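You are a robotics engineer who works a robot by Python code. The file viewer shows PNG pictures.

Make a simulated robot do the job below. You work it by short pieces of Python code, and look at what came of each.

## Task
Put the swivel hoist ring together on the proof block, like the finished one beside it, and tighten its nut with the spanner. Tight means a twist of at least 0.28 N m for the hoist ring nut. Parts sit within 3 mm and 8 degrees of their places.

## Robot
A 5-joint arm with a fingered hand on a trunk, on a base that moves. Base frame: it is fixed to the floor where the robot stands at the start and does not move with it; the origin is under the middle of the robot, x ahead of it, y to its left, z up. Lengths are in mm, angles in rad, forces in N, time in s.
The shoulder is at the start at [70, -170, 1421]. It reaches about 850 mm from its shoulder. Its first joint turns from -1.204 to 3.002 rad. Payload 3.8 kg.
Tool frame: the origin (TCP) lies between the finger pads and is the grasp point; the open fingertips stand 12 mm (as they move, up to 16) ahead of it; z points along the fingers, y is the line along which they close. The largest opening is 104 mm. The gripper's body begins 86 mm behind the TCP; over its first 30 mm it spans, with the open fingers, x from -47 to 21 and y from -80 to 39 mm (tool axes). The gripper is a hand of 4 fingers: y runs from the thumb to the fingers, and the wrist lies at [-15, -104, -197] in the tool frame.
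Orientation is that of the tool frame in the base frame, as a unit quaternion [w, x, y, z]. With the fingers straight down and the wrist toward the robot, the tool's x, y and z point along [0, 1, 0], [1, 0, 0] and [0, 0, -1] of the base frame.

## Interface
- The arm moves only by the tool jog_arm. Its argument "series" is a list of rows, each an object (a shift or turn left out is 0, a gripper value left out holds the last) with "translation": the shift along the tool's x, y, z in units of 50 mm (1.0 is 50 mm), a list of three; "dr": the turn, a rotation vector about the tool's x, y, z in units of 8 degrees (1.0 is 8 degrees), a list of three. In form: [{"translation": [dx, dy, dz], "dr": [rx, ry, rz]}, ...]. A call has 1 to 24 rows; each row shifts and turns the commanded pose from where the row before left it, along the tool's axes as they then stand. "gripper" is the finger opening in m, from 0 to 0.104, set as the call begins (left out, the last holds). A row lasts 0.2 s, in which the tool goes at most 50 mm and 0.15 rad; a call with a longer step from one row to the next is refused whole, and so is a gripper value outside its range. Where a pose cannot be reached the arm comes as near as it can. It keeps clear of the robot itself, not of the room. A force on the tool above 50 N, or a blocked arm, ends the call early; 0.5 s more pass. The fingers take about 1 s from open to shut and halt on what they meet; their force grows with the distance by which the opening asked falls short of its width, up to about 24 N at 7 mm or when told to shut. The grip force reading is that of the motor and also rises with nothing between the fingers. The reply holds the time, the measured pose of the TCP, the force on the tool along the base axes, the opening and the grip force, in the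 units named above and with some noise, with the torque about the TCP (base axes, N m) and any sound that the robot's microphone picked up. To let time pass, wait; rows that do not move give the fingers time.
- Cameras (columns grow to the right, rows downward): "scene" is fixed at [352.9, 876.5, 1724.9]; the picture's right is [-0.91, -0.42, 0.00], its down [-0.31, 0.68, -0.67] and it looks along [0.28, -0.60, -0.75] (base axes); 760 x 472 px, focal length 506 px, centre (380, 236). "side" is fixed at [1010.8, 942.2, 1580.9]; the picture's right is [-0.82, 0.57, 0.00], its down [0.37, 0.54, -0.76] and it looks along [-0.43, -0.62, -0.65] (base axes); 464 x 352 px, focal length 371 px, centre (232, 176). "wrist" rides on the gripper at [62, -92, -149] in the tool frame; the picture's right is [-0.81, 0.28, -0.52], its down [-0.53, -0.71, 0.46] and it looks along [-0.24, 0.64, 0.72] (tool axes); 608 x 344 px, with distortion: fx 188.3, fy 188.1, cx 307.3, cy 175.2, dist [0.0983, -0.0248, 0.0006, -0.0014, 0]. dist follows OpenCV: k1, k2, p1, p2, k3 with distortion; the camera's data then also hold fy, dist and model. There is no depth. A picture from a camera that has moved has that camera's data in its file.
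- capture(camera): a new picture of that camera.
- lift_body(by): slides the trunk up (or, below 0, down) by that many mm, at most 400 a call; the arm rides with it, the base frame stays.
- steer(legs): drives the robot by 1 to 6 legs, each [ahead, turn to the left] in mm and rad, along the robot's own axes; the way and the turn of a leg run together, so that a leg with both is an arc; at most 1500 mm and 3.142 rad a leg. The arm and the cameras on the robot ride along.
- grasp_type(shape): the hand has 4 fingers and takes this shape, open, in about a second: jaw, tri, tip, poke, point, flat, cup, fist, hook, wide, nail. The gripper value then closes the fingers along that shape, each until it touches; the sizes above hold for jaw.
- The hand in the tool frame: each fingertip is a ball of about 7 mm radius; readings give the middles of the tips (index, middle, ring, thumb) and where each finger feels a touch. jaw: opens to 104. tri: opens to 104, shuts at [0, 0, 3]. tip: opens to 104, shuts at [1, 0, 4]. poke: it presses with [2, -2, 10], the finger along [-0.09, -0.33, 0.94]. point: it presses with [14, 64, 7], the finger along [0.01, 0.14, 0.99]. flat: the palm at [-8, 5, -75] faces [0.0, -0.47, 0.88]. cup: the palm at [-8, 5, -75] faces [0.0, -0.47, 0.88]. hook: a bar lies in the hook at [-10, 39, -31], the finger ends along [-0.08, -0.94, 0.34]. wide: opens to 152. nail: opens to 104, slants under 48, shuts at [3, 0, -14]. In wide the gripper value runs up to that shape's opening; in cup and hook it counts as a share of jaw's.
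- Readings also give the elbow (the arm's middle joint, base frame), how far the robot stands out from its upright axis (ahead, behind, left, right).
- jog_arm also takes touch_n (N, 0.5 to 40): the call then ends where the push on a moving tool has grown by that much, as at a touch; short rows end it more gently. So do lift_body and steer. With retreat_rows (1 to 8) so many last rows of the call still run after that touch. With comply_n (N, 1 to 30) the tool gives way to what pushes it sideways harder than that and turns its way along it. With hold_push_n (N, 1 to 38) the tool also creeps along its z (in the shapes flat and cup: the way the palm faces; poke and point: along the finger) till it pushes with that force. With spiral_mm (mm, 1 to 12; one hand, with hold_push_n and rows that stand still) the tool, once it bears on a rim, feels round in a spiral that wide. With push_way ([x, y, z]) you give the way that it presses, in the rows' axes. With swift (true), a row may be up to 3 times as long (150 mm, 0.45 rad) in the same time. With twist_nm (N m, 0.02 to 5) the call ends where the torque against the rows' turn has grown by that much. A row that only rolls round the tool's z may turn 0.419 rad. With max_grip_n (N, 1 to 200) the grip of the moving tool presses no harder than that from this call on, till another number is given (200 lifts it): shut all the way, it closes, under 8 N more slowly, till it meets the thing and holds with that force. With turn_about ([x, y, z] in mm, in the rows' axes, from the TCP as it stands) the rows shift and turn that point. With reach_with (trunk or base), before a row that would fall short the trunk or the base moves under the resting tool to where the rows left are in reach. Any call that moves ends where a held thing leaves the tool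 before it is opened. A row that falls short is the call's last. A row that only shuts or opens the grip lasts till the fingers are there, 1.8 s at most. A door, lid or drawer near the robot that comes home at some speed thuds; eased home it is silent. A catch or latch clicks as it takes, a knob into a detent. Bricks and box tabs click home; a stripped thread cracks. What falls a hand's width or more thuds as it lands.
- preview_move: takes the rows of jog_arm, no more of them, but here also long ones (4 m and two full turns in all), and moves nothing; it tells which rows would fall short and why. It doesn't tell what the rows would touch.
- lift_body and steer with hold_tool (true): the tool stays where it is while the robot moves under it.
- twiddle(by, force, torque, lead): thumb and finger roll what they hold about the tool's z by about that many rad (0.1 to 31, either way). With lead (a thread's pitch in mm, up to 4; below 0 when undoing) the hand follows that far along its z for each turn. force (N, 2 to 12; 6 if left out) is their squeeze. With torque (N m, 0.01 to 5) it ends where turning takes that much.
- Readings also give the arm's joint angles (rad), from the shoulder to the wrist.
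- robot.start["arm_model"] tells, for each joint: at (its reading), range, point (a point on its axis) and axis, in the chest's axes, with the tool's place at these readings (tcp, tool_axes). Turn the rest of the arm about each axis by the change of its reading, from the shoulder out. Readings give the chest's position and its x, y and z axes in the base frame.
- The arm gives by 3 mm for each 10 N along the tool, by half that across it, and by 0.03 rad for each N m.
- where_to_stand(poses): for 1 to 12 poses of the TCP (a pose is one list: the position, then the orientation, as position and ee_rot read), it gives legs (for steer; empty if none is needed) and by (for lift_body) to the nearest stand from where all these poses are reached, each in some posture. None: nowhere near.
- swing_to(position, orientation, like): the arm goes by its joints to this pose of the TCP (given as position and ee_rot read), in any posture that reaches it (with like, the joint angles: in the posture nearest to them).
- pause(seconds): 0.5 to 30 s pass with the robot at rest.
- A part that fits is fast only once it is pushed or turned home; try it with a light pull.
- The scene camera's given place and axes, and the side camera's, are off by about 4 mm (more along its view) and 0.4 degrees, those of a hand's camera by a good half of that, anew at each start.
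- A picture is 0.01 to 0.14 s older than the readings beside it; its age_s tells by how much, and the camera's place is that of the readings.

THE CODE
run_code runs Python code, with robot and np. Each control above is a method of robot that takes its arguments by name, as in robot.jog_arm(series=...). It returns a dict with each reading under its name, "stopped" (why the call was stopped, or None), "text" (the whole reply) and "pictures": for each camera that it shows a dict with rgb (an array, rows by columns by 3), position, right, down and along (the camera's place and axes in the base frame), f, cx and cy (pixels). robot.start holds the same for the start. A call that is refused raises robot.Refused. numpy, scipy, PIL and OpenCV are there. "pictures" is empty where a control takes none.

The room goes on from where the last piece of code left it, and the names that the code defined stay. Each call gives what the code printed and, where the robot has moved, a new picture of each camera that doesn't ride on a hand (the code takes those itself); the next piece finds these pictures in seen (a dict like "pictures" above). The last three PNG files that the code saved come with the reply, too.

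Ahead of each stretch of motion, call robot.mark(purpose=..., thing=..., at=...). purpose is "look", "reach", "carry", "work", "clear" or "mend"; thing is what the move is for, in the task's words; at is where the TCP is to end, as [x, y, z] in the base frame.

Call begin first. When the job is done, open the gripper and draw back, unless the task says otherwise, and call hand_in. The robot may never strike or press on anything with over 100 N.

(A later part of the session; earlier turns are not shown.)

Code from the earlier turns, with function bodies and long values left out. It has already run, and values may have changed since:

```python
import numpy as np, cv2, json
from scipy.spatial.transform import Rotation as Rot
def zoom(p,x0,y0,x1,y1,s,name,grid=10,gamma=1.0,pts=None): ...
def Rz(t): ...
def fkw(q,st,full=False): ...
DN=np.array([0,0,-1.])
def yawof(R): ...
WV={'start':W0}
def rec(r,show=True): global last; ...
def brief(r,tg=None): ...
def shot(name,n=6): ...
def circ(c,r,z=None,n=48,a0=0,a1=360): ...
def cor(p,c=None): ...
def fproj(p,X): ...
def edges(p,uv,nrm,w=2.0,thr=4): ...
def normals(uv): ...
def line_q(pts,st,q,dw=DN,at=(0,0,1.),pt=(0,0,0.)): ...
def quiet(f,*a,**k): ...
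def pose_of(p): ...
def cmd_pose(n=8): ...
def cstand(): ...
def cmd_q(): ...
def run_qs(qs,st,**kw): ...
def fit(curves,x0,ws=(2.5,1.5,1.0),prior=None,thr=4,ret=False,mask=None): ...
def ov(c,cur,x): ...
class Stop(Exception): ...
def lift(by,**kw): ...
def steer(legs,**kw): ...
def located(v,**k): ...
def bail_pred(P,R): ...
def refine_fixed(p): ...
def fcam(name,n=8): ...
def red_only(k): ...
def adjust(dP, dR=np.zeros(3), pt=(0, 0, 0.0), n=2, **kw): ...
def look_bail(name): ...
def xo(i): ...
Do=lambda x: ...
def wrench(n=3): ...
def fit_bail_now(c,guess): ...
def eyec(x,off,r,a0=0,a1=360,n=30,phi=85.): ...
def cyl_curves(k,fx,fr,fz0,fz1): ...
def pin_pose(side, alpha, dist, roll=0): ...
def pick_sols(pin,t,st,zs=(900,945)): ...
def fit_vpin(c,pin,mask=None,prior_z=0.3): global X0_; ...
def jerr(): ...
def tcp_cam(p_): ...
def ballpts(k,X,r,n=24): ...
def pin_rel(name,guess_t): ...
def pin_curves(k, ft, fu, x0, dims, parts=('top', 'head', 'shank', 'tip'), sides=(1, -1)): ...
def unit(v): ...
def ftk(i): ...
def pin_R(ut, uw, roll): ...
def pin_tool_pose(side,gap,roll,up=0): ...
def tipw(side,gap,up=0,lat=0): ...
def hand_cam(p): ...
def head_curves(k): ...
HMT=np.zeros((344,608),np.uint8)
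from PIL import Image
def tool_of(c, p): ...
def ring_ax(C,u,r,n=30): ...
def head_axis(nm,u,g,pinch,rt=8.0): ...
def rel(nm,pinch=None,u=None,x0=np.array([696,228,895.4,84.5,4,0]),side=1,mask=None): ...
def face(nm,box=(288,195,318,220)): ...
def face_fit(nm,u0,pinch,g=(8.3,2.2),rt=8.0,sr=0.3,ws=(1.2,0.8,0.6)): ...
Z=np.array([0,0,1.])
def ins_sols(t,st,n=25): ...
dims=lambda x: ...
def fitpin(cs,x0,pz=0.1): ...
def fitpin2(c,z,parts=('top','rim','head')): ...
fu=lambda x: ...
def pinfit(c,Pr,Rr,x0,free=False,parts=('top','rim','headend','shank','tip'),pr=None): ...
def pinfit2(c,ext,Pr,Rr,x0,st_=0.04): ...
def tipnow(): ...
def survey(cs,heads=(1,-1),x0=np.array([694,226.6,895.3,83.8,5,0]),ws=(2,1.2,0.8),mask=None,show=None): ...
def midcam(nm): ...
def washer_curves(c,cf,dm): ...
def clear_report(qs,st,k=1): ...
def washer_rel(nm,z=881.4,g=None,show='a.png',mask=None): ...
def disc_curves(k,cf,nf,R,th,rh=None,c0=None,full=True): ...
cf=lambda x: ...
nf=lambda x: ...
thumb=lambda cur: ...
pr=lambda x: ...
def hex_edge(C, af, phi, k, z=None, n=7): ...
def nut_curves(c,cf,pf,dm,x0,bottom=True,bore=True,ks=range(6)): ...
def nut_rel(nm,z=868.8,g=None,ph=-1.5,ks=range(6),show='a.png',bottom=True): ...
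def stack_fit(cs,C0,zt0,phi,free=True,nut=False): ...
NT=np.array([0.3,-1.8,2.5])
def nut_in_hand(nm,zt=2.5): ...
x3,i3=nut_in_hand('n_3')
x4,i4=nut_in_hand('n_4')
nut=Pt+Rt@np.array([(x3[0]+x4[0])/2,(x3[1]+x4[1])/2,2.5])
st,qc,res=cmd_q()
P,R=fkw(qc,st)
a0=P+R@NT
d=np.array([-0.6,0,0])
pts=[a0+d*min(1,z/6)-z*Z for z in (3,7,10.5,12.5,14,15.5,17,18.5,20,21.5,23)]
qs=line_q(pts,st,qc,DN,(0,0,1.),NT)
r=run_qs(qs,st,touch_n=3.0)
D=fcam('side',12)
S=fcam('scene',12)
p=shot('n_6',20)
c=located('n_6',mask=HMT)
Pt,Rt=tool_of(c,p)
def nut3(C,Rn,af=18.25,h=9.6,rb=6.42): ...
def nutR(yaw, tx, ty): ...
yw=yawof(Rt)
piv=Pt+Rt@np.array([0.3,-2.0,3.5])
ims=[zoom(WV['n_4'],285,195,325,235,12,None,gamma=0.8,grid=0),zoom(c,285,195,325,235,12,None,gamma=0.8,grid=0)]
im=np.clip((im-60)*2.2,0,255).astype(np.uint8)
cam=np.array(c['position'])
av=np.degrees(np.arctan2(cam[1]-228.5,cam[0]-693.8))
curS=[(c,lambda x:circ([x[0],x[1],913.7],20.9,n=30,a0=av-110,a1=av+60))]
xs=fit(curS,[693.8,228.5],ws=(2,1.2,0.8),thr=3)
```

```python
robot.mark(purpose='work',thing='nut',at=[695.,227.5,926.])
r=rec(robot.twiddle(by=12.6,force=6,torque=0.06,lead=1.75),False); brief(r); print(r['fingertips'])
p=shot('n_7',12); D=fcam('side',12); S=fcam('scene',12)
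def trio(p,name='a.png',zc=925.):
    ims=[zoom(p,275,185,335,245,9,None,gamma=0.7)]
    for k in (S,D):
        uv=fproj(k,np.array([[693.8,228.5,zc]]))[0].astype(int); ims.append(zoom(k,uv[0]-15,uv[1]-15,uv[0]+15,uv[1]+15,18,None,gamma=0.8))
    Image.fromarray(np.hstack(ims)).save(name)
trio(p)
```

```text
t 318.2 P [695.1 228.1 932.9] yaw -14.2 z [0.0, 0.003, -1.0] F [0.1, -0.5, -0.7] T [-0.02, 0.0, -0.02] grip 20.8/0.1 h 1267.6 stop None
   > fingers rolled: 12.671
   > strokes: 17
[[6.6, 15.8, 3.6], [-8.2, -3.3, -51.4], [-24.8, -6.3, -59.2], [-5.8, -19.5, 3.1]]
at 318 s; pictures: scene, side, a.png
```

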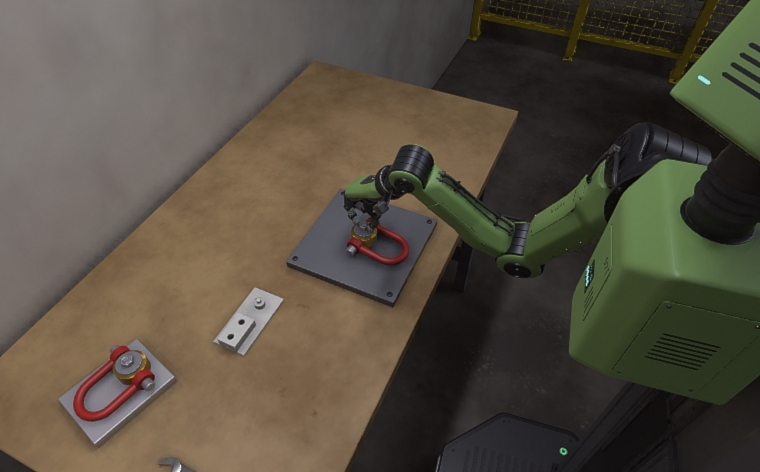

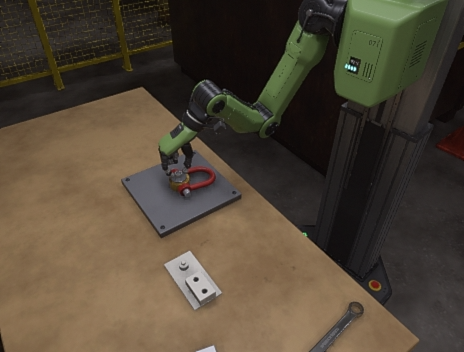

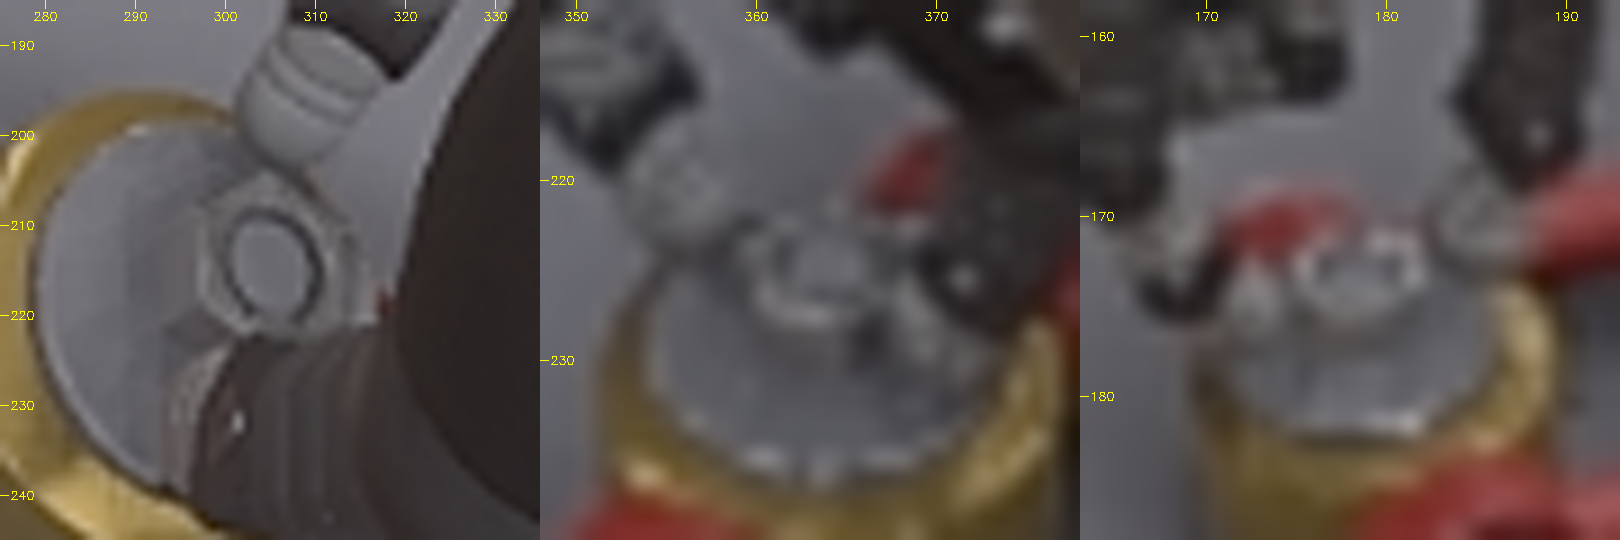

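```python
def nut_state(nm,g=(927.5,926.8),ph=None,ks=range(6),show='a.png',mask=None):
    p=WV[nm]; c=located(nm,mask=HMT if mask is None else mask,verbose=False); Pt,Rt=tool_of(c,p)
    cam=np.array(c['position']); av=np.degrees(np.arctan2(cam[1]-228.5,cam[0]-693.8))
    curW=[(c,lambda x:circ([x[0],x[1],913.7],20.9,n=30,a0=av-110,a1=av+60))]
    xw=fit(curW,[693.0,228.7],ws=(2.5,1.2,0.8),thr=3)
    curS=[(c,lambda x:circ([x[0],x[1],926.8],x[2],n=24))]
    xs=fit(curS,[xw[0],xw[1],4.9],ws=(1.5,1,0.6),thr=2,prior=lambda x:(x[2]-4.9)/0.15*0.3)
    best=None
    for f in ([ph] if ph is not None else range(0,60,10)):
        x0=np.array([g[0],f]); cur=nut_curves(c,lambda x:np.r_[xs[:2],x[0]],lambda x:x[1],lambda x:(18.25,9.6,6.42),x0,ks=ks)
        x=quiet(fit,cur,x0,ws=(1.5,1,0.7),thr=2)
        sc=0
        for _,fn in cur:
            uv=fproj(c,fn(x)); e,ok=edges(c,uv,normals(uv),0.7,2); sc+=(ok&(np.linalg.norm(e-uv,axis=1)<0.4)).sum()
        if best is None or sc>best[0]: best=(sc,x,cur)
    sc,x,cur=best; print('nut top z %.1f flats %.1f score %d'%(x[0],x[1]%60,sc),'in tool',Rt.T@(np.r_[xs[:2],x[0]]-Pt),'tool',Pt)
    uv=fproj(c,np.r_[xs[:2],x[0]][None])[0].astype(int)
    if show: Image.fromarray(np.hstack([zoom(c,uv[0]-25,uv[1]-22,uv[0]+20,uv[1]+23,16,None,gamma=0.6,pts=q) for q in (None,np.vstack([ov(c,cur,x),ov(c,curS,xs),ov(c,curW,xw)]))])).save(show)
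    return xs,x
xs,x=nut_state('n_7')
```

```text
fit [691.8  230.93] n 25 med 0.13
fit [692.24 229.91   4.99] n 12 med 0.17
nut top z 929.3 flats 29.5 score 32 in tool [-0.63 -2.41  2.99] tool [694.74 229.91 932.3 ]
at 318 s; pictures: a.png
```

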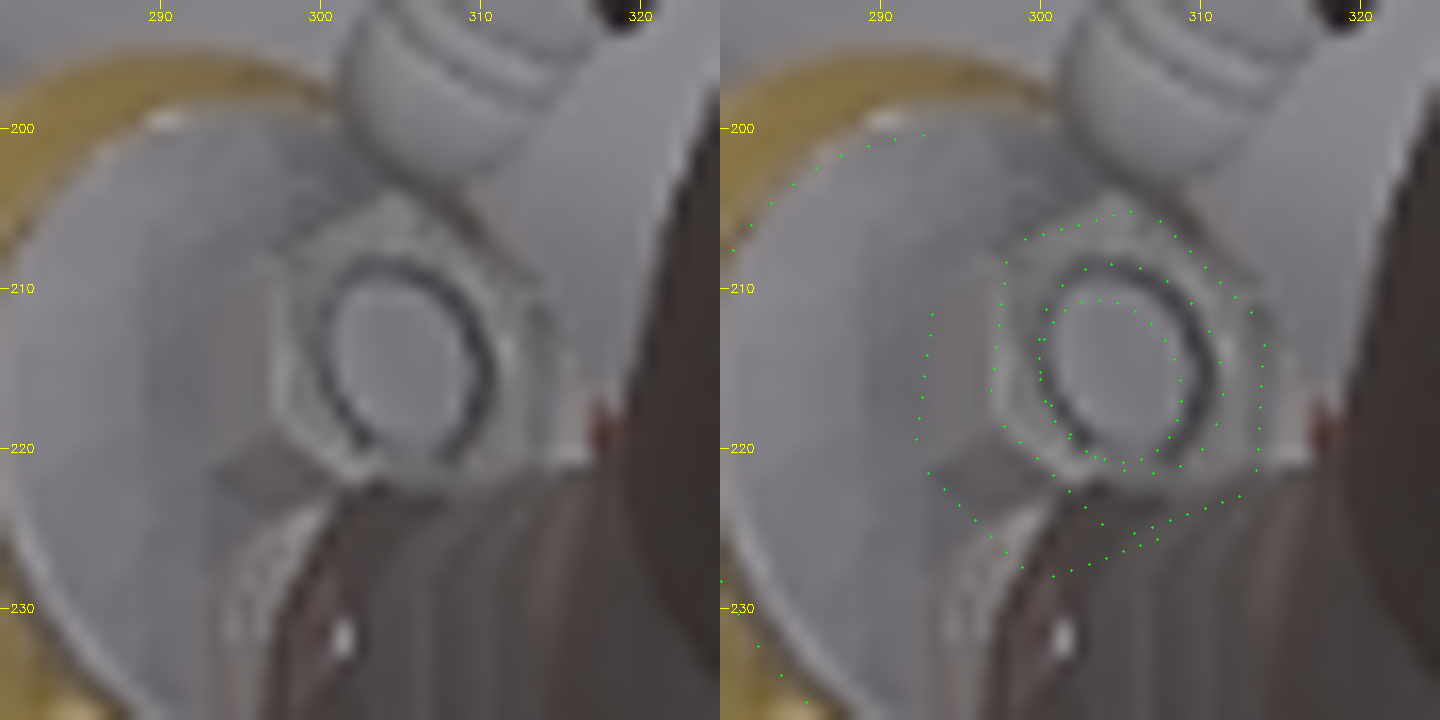

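```python
r=rec(robot.twiddle(by=10.0,force=6,torque=0.06,lead=3.8),False); brief(r); print(r['fingertips'])
p=shot('n_8',12); D=fcam('side',12); S=fcam('scene',12)
trio(p,'b.png')
Image.fromarray(np.hstack([zoom(WV[n],280,192,325,237,16,None,gamma=0.6) for n in ('n_7','n_8')])).save('a.png')
```

```text
t 349.6 P [693.7 228.3 926.6] yaw -14.2 z [0.002, 0.004, -1.0] F [-0.1, 0.1, 3.8] T [-0.01, 0.01, -0.05] grip 25.8/9.3 h 1267.6 stop the wrist has no room to roll
   > mean force: [0.07, -0.4, 3.59]
   > touch: [[-1.4, 20.0, 11.1], -, -, [-2.3, -23.7, 10.8]]
   > fingers rolled: 9.285
   > strokes: 12
   > stopped: the wrist has no room to roll
[[0.5, 18.7, 3.8], [-8.4, -1.8, -58.7], [-24.5, -4.6, -64.6], [0.5, -20.1, 3.1]]
at 350 s; pictures: scene, side, b.png, a.png
```

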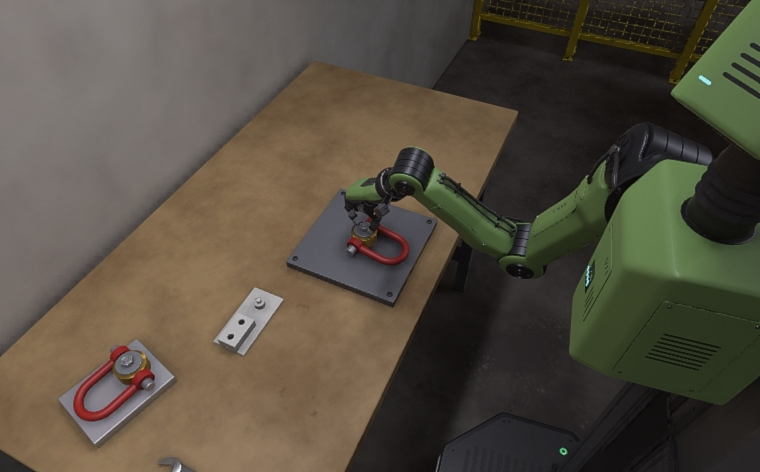

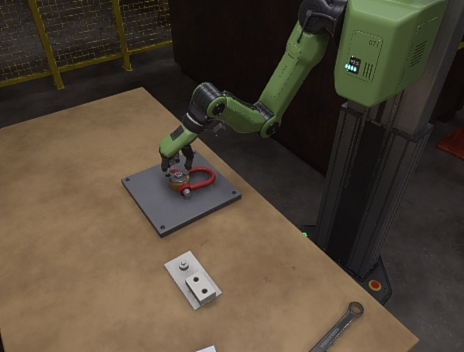

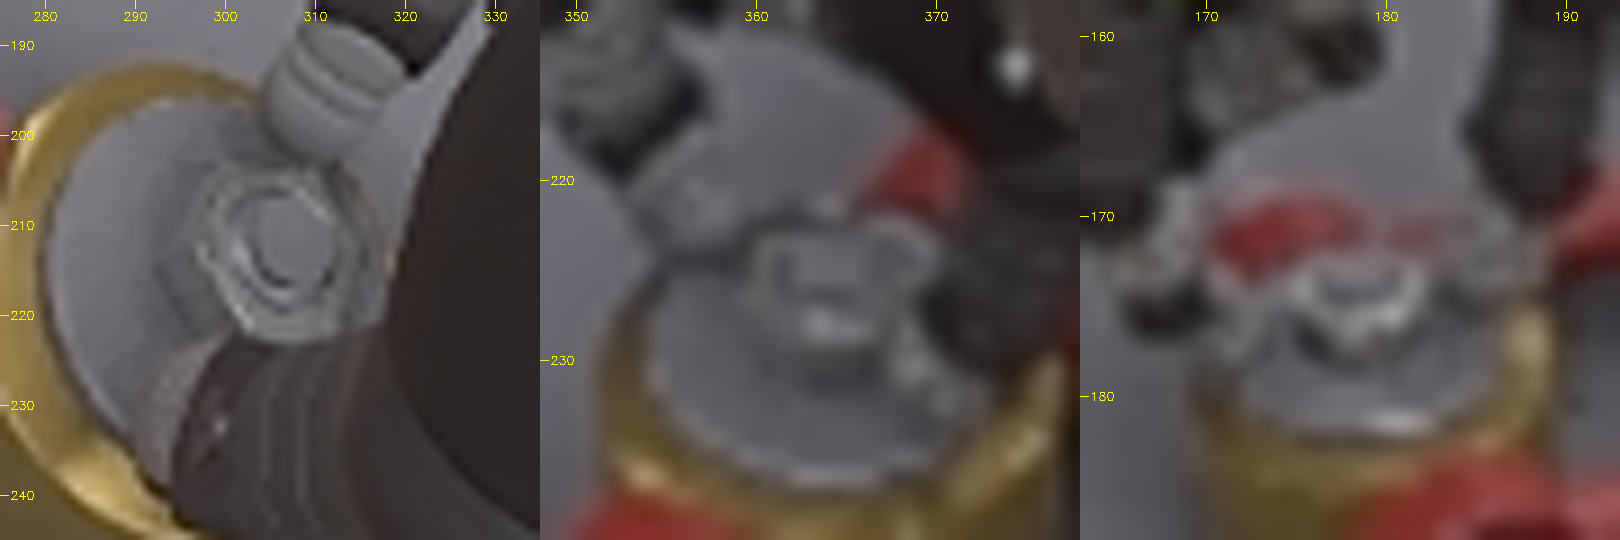

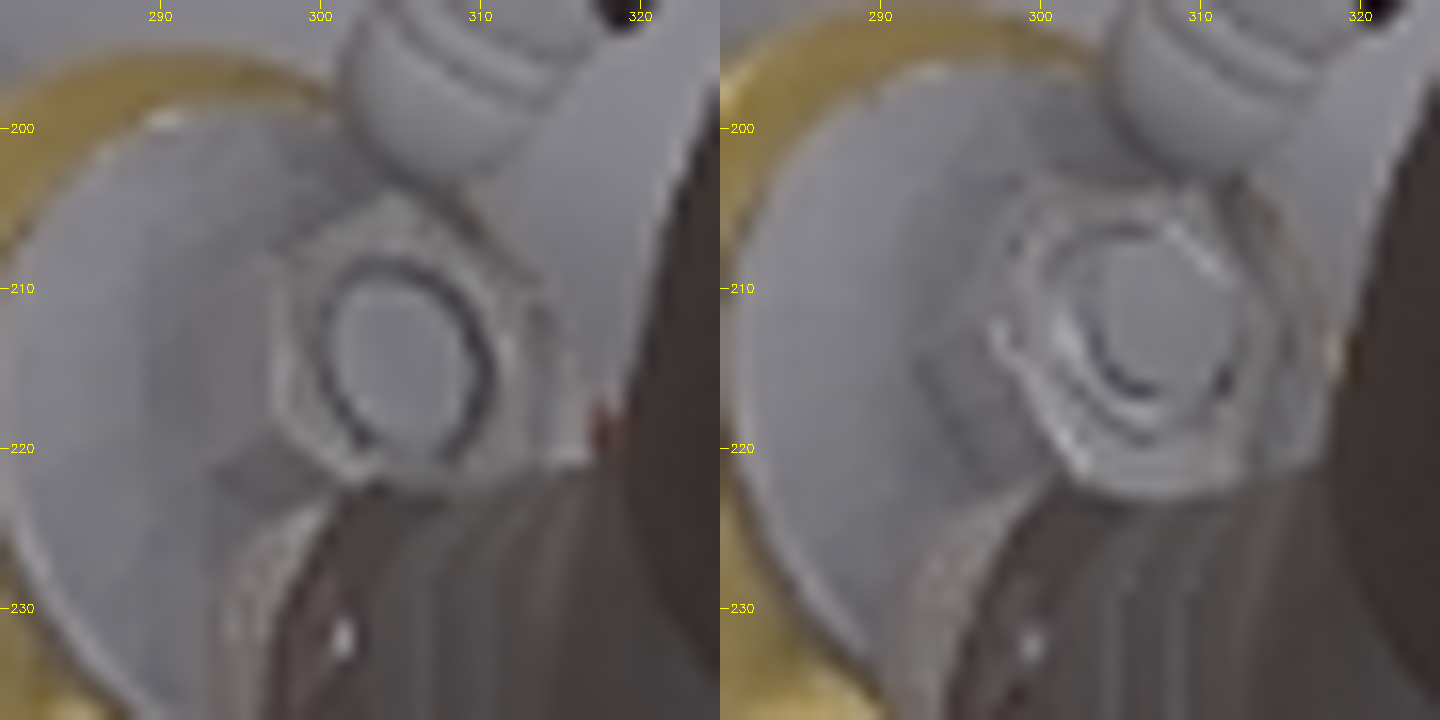

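```python
xs8,x8=nut_state('n_8',g=(923.5,0),show=None)
CMD=list(cmd_pose(4))
st,qc,res=cmd_q(); P,R=fkw(qc,st); print(res,P)
r=run_qs(line_q([P+2.3*Z],st,qc,DN),st)
r=rec(robot.twiddle(by=3.0,force=7),False); brief(r); print(r['fingertips'])
p=shot('n_9',12); D=fcam('side',12); S=fcam('scene',12)
Image.fromarray(np.hstack([zoom(WV[n],280,192,325,237,16,None,gamma=0.6) for n in ('n_8','n_9')])).save('a.png')
```

```text
fit [692.47 229.32] n 26 med 0.22
fit [692.19 228.53   5.16] n 23 med 0.16
nut top z 924.9 flats 14.8 score 38 in tool [ 0.59 -1.28  1.13] tool [693.28 227.63 926.07]
[ 0.02  0.4  -0.05 -0.53 -0.07 -0.33] [694.37 227.05 926.1 ]
t 349.9 P [695.4 227.  928.1] yaw -14.2 z [-0.002, 0.003, -1.0] F [-0.6, -1.2, -1.6] T [-0.03, 0.04, -0.05] grip 25.7/7.8 h 1267.5 stop None err [ 1.03 -0.05 -0.3 ] [0.003, 0.002, 0.001]
   > touch: [[-1.1, 20.1, 10.6], -, -, [-2.5, -23.6, 10.5]]
   > joints allow a turn about the tool's z of: [0.0, 0.0]
t 360.7 P [695.1 227.5 927.6] yaw -14.2 z [-0.001, 0.002, -1.0] F [-0.3, 0.1, -0.4] T [0.01, 0.0, 0.03] grip 30.7/0.0 h 1267.6 stop None
   > fingers rolled: 2.95
   > strokes: 5
[[8.2, 21.7, 3.9], [-8.4, -2.6, -52.2], [-24.8, -6.4, -58.9], [-8.3, -23.6, 3.2]]
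at 361 s; pictures: scene, side, a.png
```

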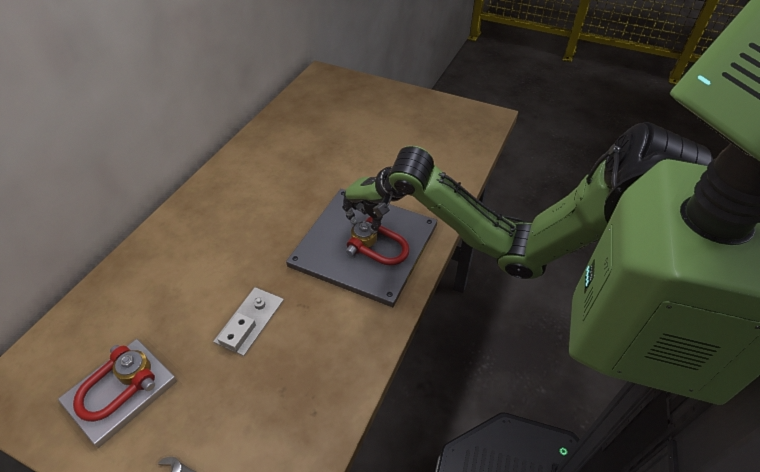

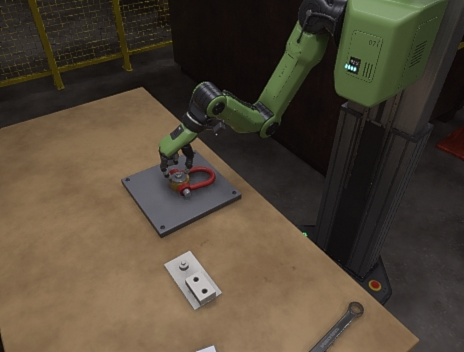

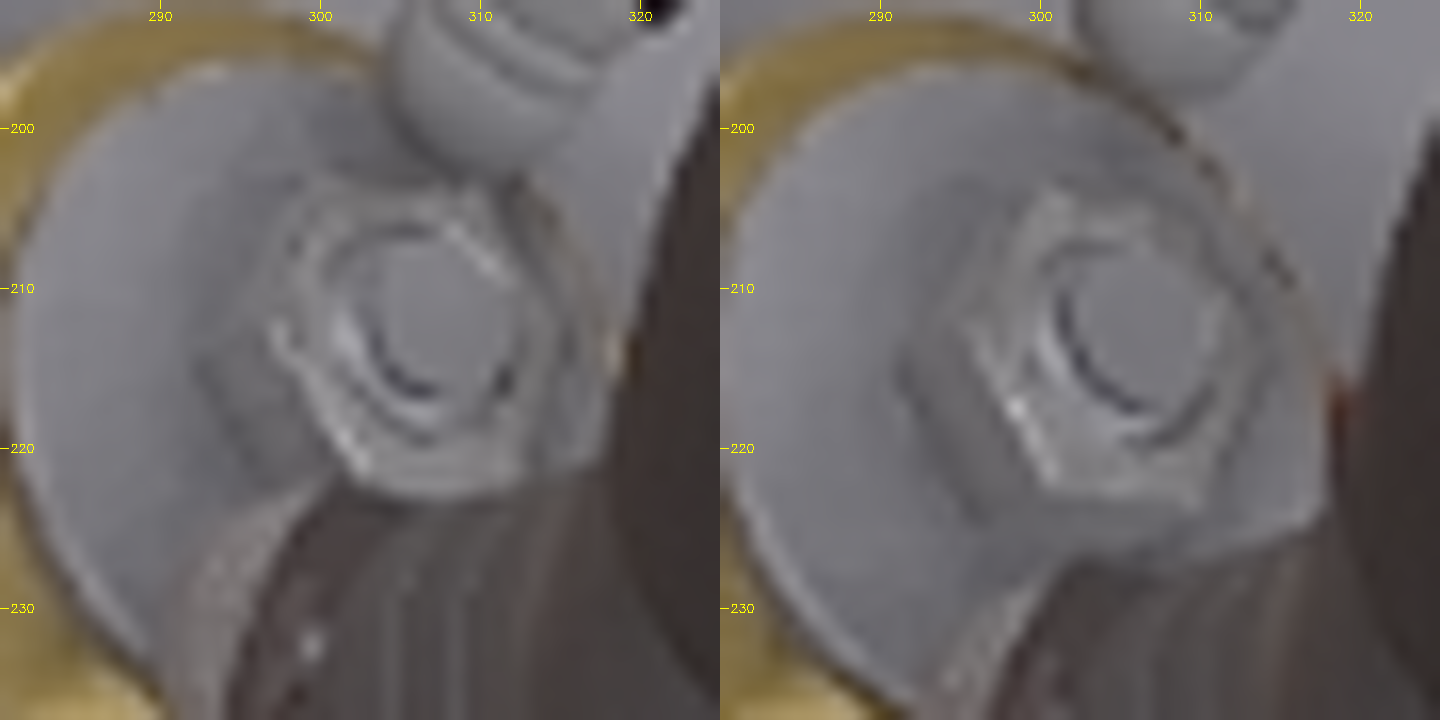

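```python
xs9,x9=nut_state('n_9',g=(924.5,0),show=None)
CMD=list(cmd_pose(4))
st,qc,res=cmd_q(); P,R=fkw(qc,st); print(res,P)
r=run_qs(line_q([np.r_[P[:2],P[2]+2.2]],st,qc,DN),st,gripper=0.02)
r=rec(robot.twiddle(by=3.0,force=7,torque=0.04,lead=0.5),False); brief(r); print(r['fingertips'])
p=shot('n_10',12); D=fcam('side',12); S=fcam('scene',12)
Image.fromarray(np.hstack([zoom(WV[n],280,192,325,237,16,None,gamma=0.6) for n in ('n_9','n_10')])).save('a.png')
xs10,x10=nut_state('n_10',g=(924.5,0),show=None)
```

```text
fit [692.55 229.39] n 27 med 0.15
fit [692.75 228.74   5.49] n 21 med 0.07
nut top z 924.2 flats 10.1 score 50 in tool [ 0.87 -1.12  3.67] tool [693.62 227.59 927.85]
[ 0.    0.01 -0.   -0.01 -0.   -0.01] [694.89 227.23 928.23]
t 361.4 P [694.2 226.5 929.9] yaw -14.2 z [-0.001, 0.002, -1.0] F [-1.2, 0.4, -0.3] T [-0.01, -0.01, -0.02] grip 24.8/7.7 h 1267.6 stop None err [-0.69 -0.73 -0.53] [0.002, 0.001, 0.003]
   > touch: [-, -, -, [0.8, -11.9, 4.7]]
   > joints allow a turn about the tool's z of: [0.0, 0.0]
t 385.6 P [694.7 226.4 933.2] yaw -14.2 z [0.0, 0.0, -1.0] F [0.5, 0.0, 0.2] T [0.0, -0.02, 0.04] grip 21.4/0.0 h 1267.6 stop the twist at the wrist rose to the torque asked for
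   > mean force: [-2.03, -0.01, 2.3]
   > fingers rolled: 2.897
   > strokes: 11
   > stopped: the twist at the wrist rose to the torque asked for
[[8.3, 15.8, 2.6], [-9.4, -2.8, -48.1], [-24.4, -7.3, -56.4], [-7.4, -17.0, 1.8]]
fit [693.45 230.68] n 23 med 0.09
fit [693.47 229.67   5.54] n 21 med 0.2
nut top z 924.2 flats 5.0 score 42 in tool [ 0.34 -1.67  7.91] tool [695.02 228.91 932.1 ]
at 386 s; pictures: scene, side, a.png
```

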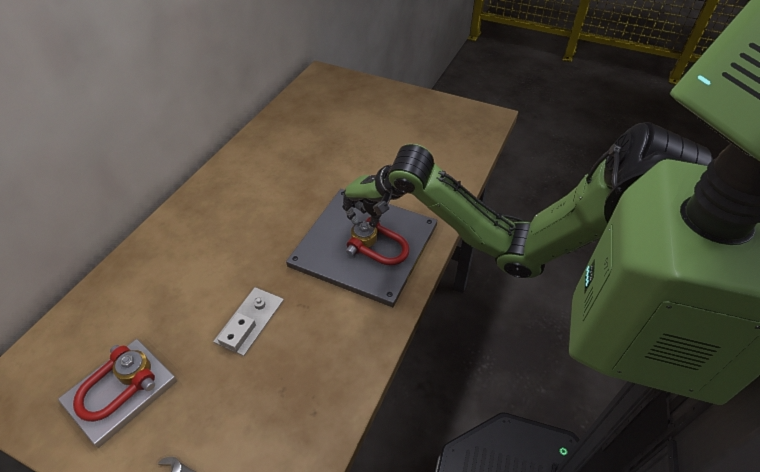

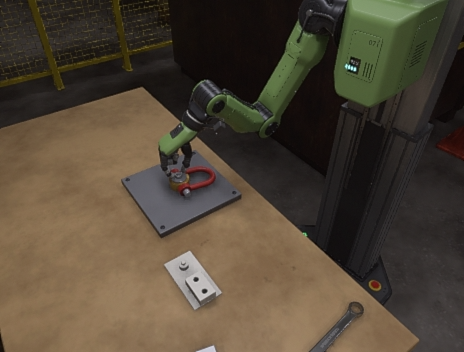

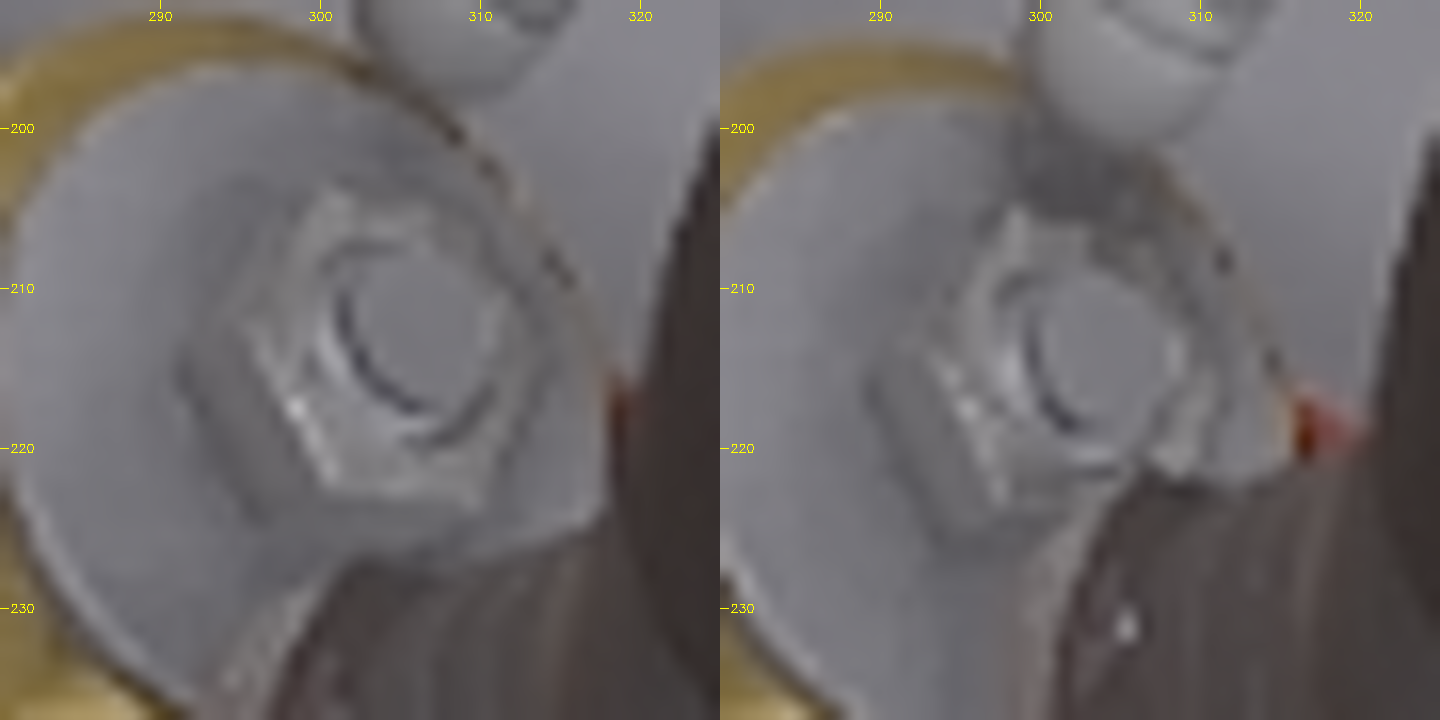

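```python
SP=np.array([675,769,864.]); got=[]
for nm,v in WV.items():
    if 'position' not in v or 'dist' not in v: continue
    c=cor(v); o=[]
    for X in ([570,760,865.],SP,[780,778,865.]):
        d=np.array(X)-np.array(c['position']); uv=fproj(c,np.array([X]))[0]
        o.append((uv.round().tolist(),round(np.linalg.norm(d)),round(np.degrees(np.arcsin(-d[2]/np.linalg.norm(d))))) if d@c['along']>0.4*np.linalg.norm(d) and 5<uv[0]<603 and 5<uv[1]<339 and np.linalg.norm(d)<430 else None)
    if any(o): print(nm,o); got.append(nm)
Image.fromarray(zoom(D,280,285,380,352,12,None,gamma=0.8)).save('a.png')
Image.fromarray(np.vstack([np.hstack([zoom(WV[n],0,0,608,344,1.3,None,gamma=0.8,grid=50) for n in k]) for k in (('u_1','u_4'),('u_6','u_7'),('u_10','v_2'))])).save('b.png')
```

```text
u_1 [([261.0, 125.0], 334, 43), ([312.0, 162.0], 339, 43), ([356.0, 193.0], 374, 38)]
u_2 [([288.0, 103.0], 281, 34), ([345.0, 150.0], 292, 33), ([396.0, 190.0], 336, 28)]
u_3 [([288.0, 104.0], 281, 34), ([345.0, 150.0], 292, 33), ([396.0, 190.0], 336, 28)]
u_4 [([272.0, 130.0], 319, 43), ([322.0, 169.0], 329, 42), ([367.0, 202.0], 368, 36)]
u_5 [([272.0, 130.0], 319, 43), ([322.0, 169.0], 329, 42), ([367.0, 202.0], 368, 36)]
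u_6 [([292.0, 152.0], 315, 45), ([341.0, 193.0], 320, 45), ([392.0, 234.0], 356, 39)]
u_7 [([265.0, 115.0], 337, 40), ([311.0, 159.0], 326, 42), ([355.0, 200.0], 346, 39)]
u_8 [([280.0, 83.0], 299, 31), ([334.0, 137.0], 286, 33), ([385.0, 185.0], 309, 30)]
u_9 [([280.0, 83.0], 299, 31), ([334.0, 137.0], 286, 32), ([385.0, 186.0], 309, 30)]
u_10 [([262.0, 121.0], 348, 42), ([307.0, 163.0], 336, 44), ([349.0, 202.0], 356, 41)]
p_1 [None, None, ([88.0, 318.0], 366, 39)]
p_2 [None, None, ([59.0, 315.0], 349, 35)]
p_3 [None, None, ([48.0, 311.0], 340, 33)]
p_4 [None, None, ([45.0, 312.0], 341, 33)]
p_5 [None, None, ([50.0, 310.0], 341, 34)]
p_6 [None, None, ([47.0, 312.0], 340, 33)]
p_7 [None, None, ([40.0, 314.0], 344, 33)]
p_8 [None, None, ([33.0, 317.0], 345, 33)]
p_9 [None, None, ([33.0, 317.0], 344, 33)]
p_10 [None, None, ([89.0, 331.0], 380, 40)]
q_1 [None, None, ([295.0, 67.0], 345, 22)]
q_2 [None, None, ([316.0, 62.0], 332, 17)]
q_3 [None, None, ([316.0, 62.0], 332, 17)]
q_4 [None, None, ([276.0, 44.0], 334, 26)]
w_4 [None, ([146.0, 95.0], 331, 45), ([224.0, 87.0], 375, 39)]
at 386 s; pictures: a.png, b.png
```

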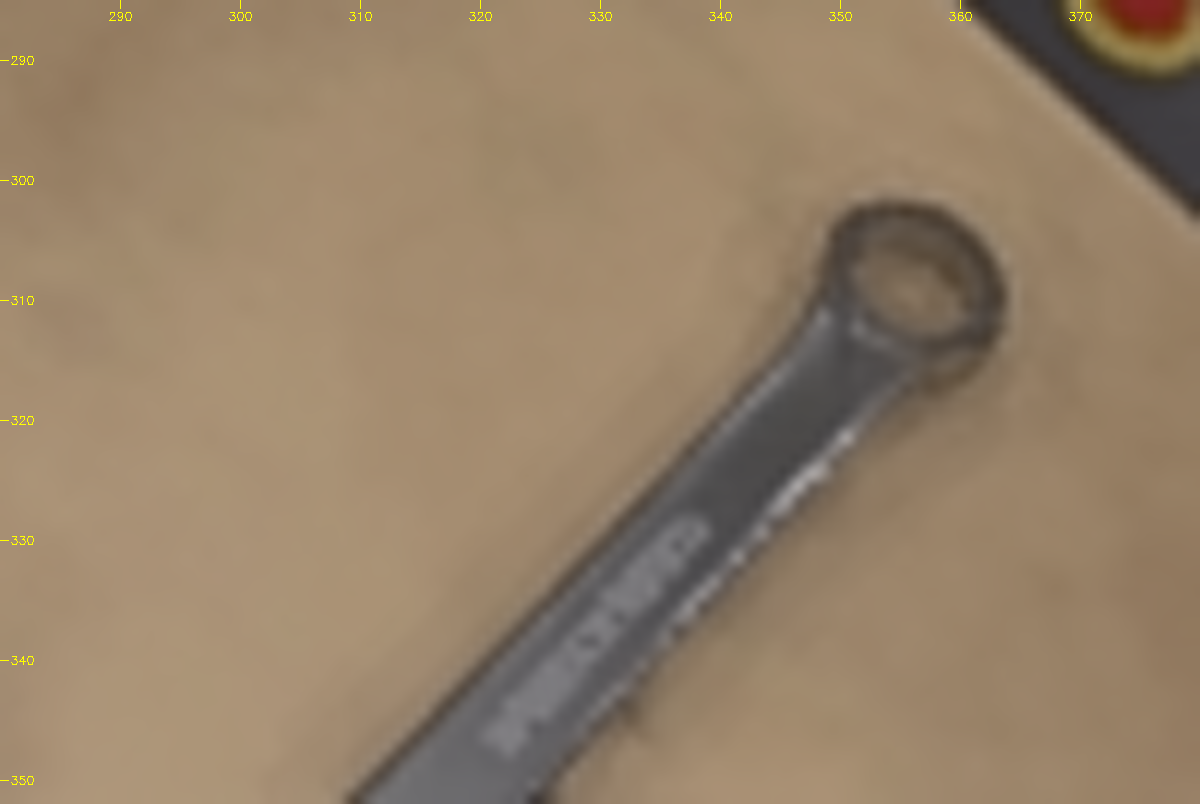

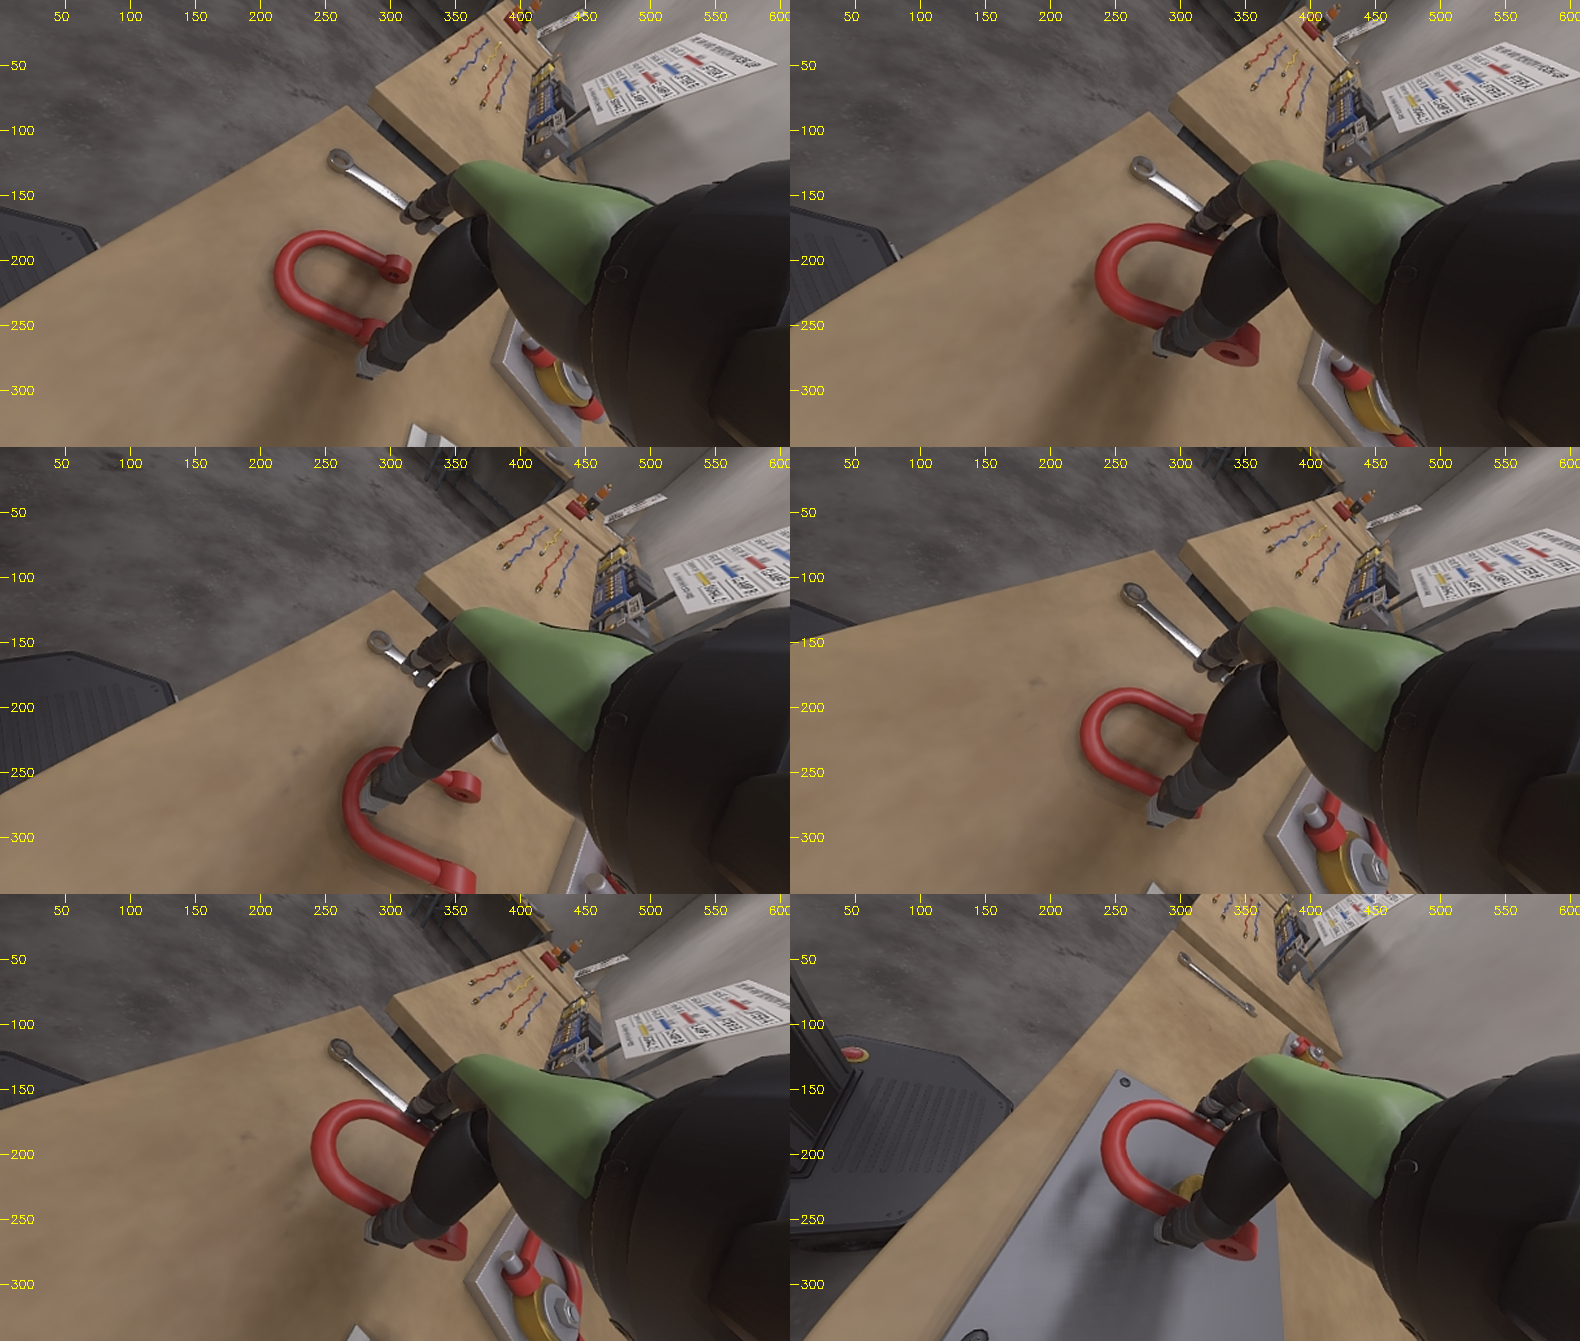

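```python
ims=[]
for nm in ('u_2','u_7','u_8'):
    c=cor(WV[nm]); uv=fproj(c,np.array([[590,762,865.]]))[0].astype(int); ims.append(zoom(c,uv[0]-30,uv[1]-30,uv[0]+30,uv[1]+30,9,None,gamma=0.7))
for nm in ('p_3','w_4','q_4'):
    c=cor(WV[nm]); uv=fproj(c,np.array([[780,778,865.]]))[0].astype(int); x0=max(0,uv[0]-30); y0=int(np.clip(uv[1]-30,0,284)); ims.append(zoom(c,x0,y0,x0+60,y0+60,9,None,gamma=0.7))
Image.fromarray(np.vstack([np.hstack(ims[:3]),np.hstack(ims[3:])])).save('a.png')
Image.fromarray(zoom(WV['w_4'],0,40,270,150,5.5,None,gamma=0.7,grid=20)).save('b.png')
Image.fromarray(zoom(S,145,445,215,472,16,None,gamma=0.8)).save('c.png')
```

```text
at 386 s; pictures: a.png, b.png, c.png
```

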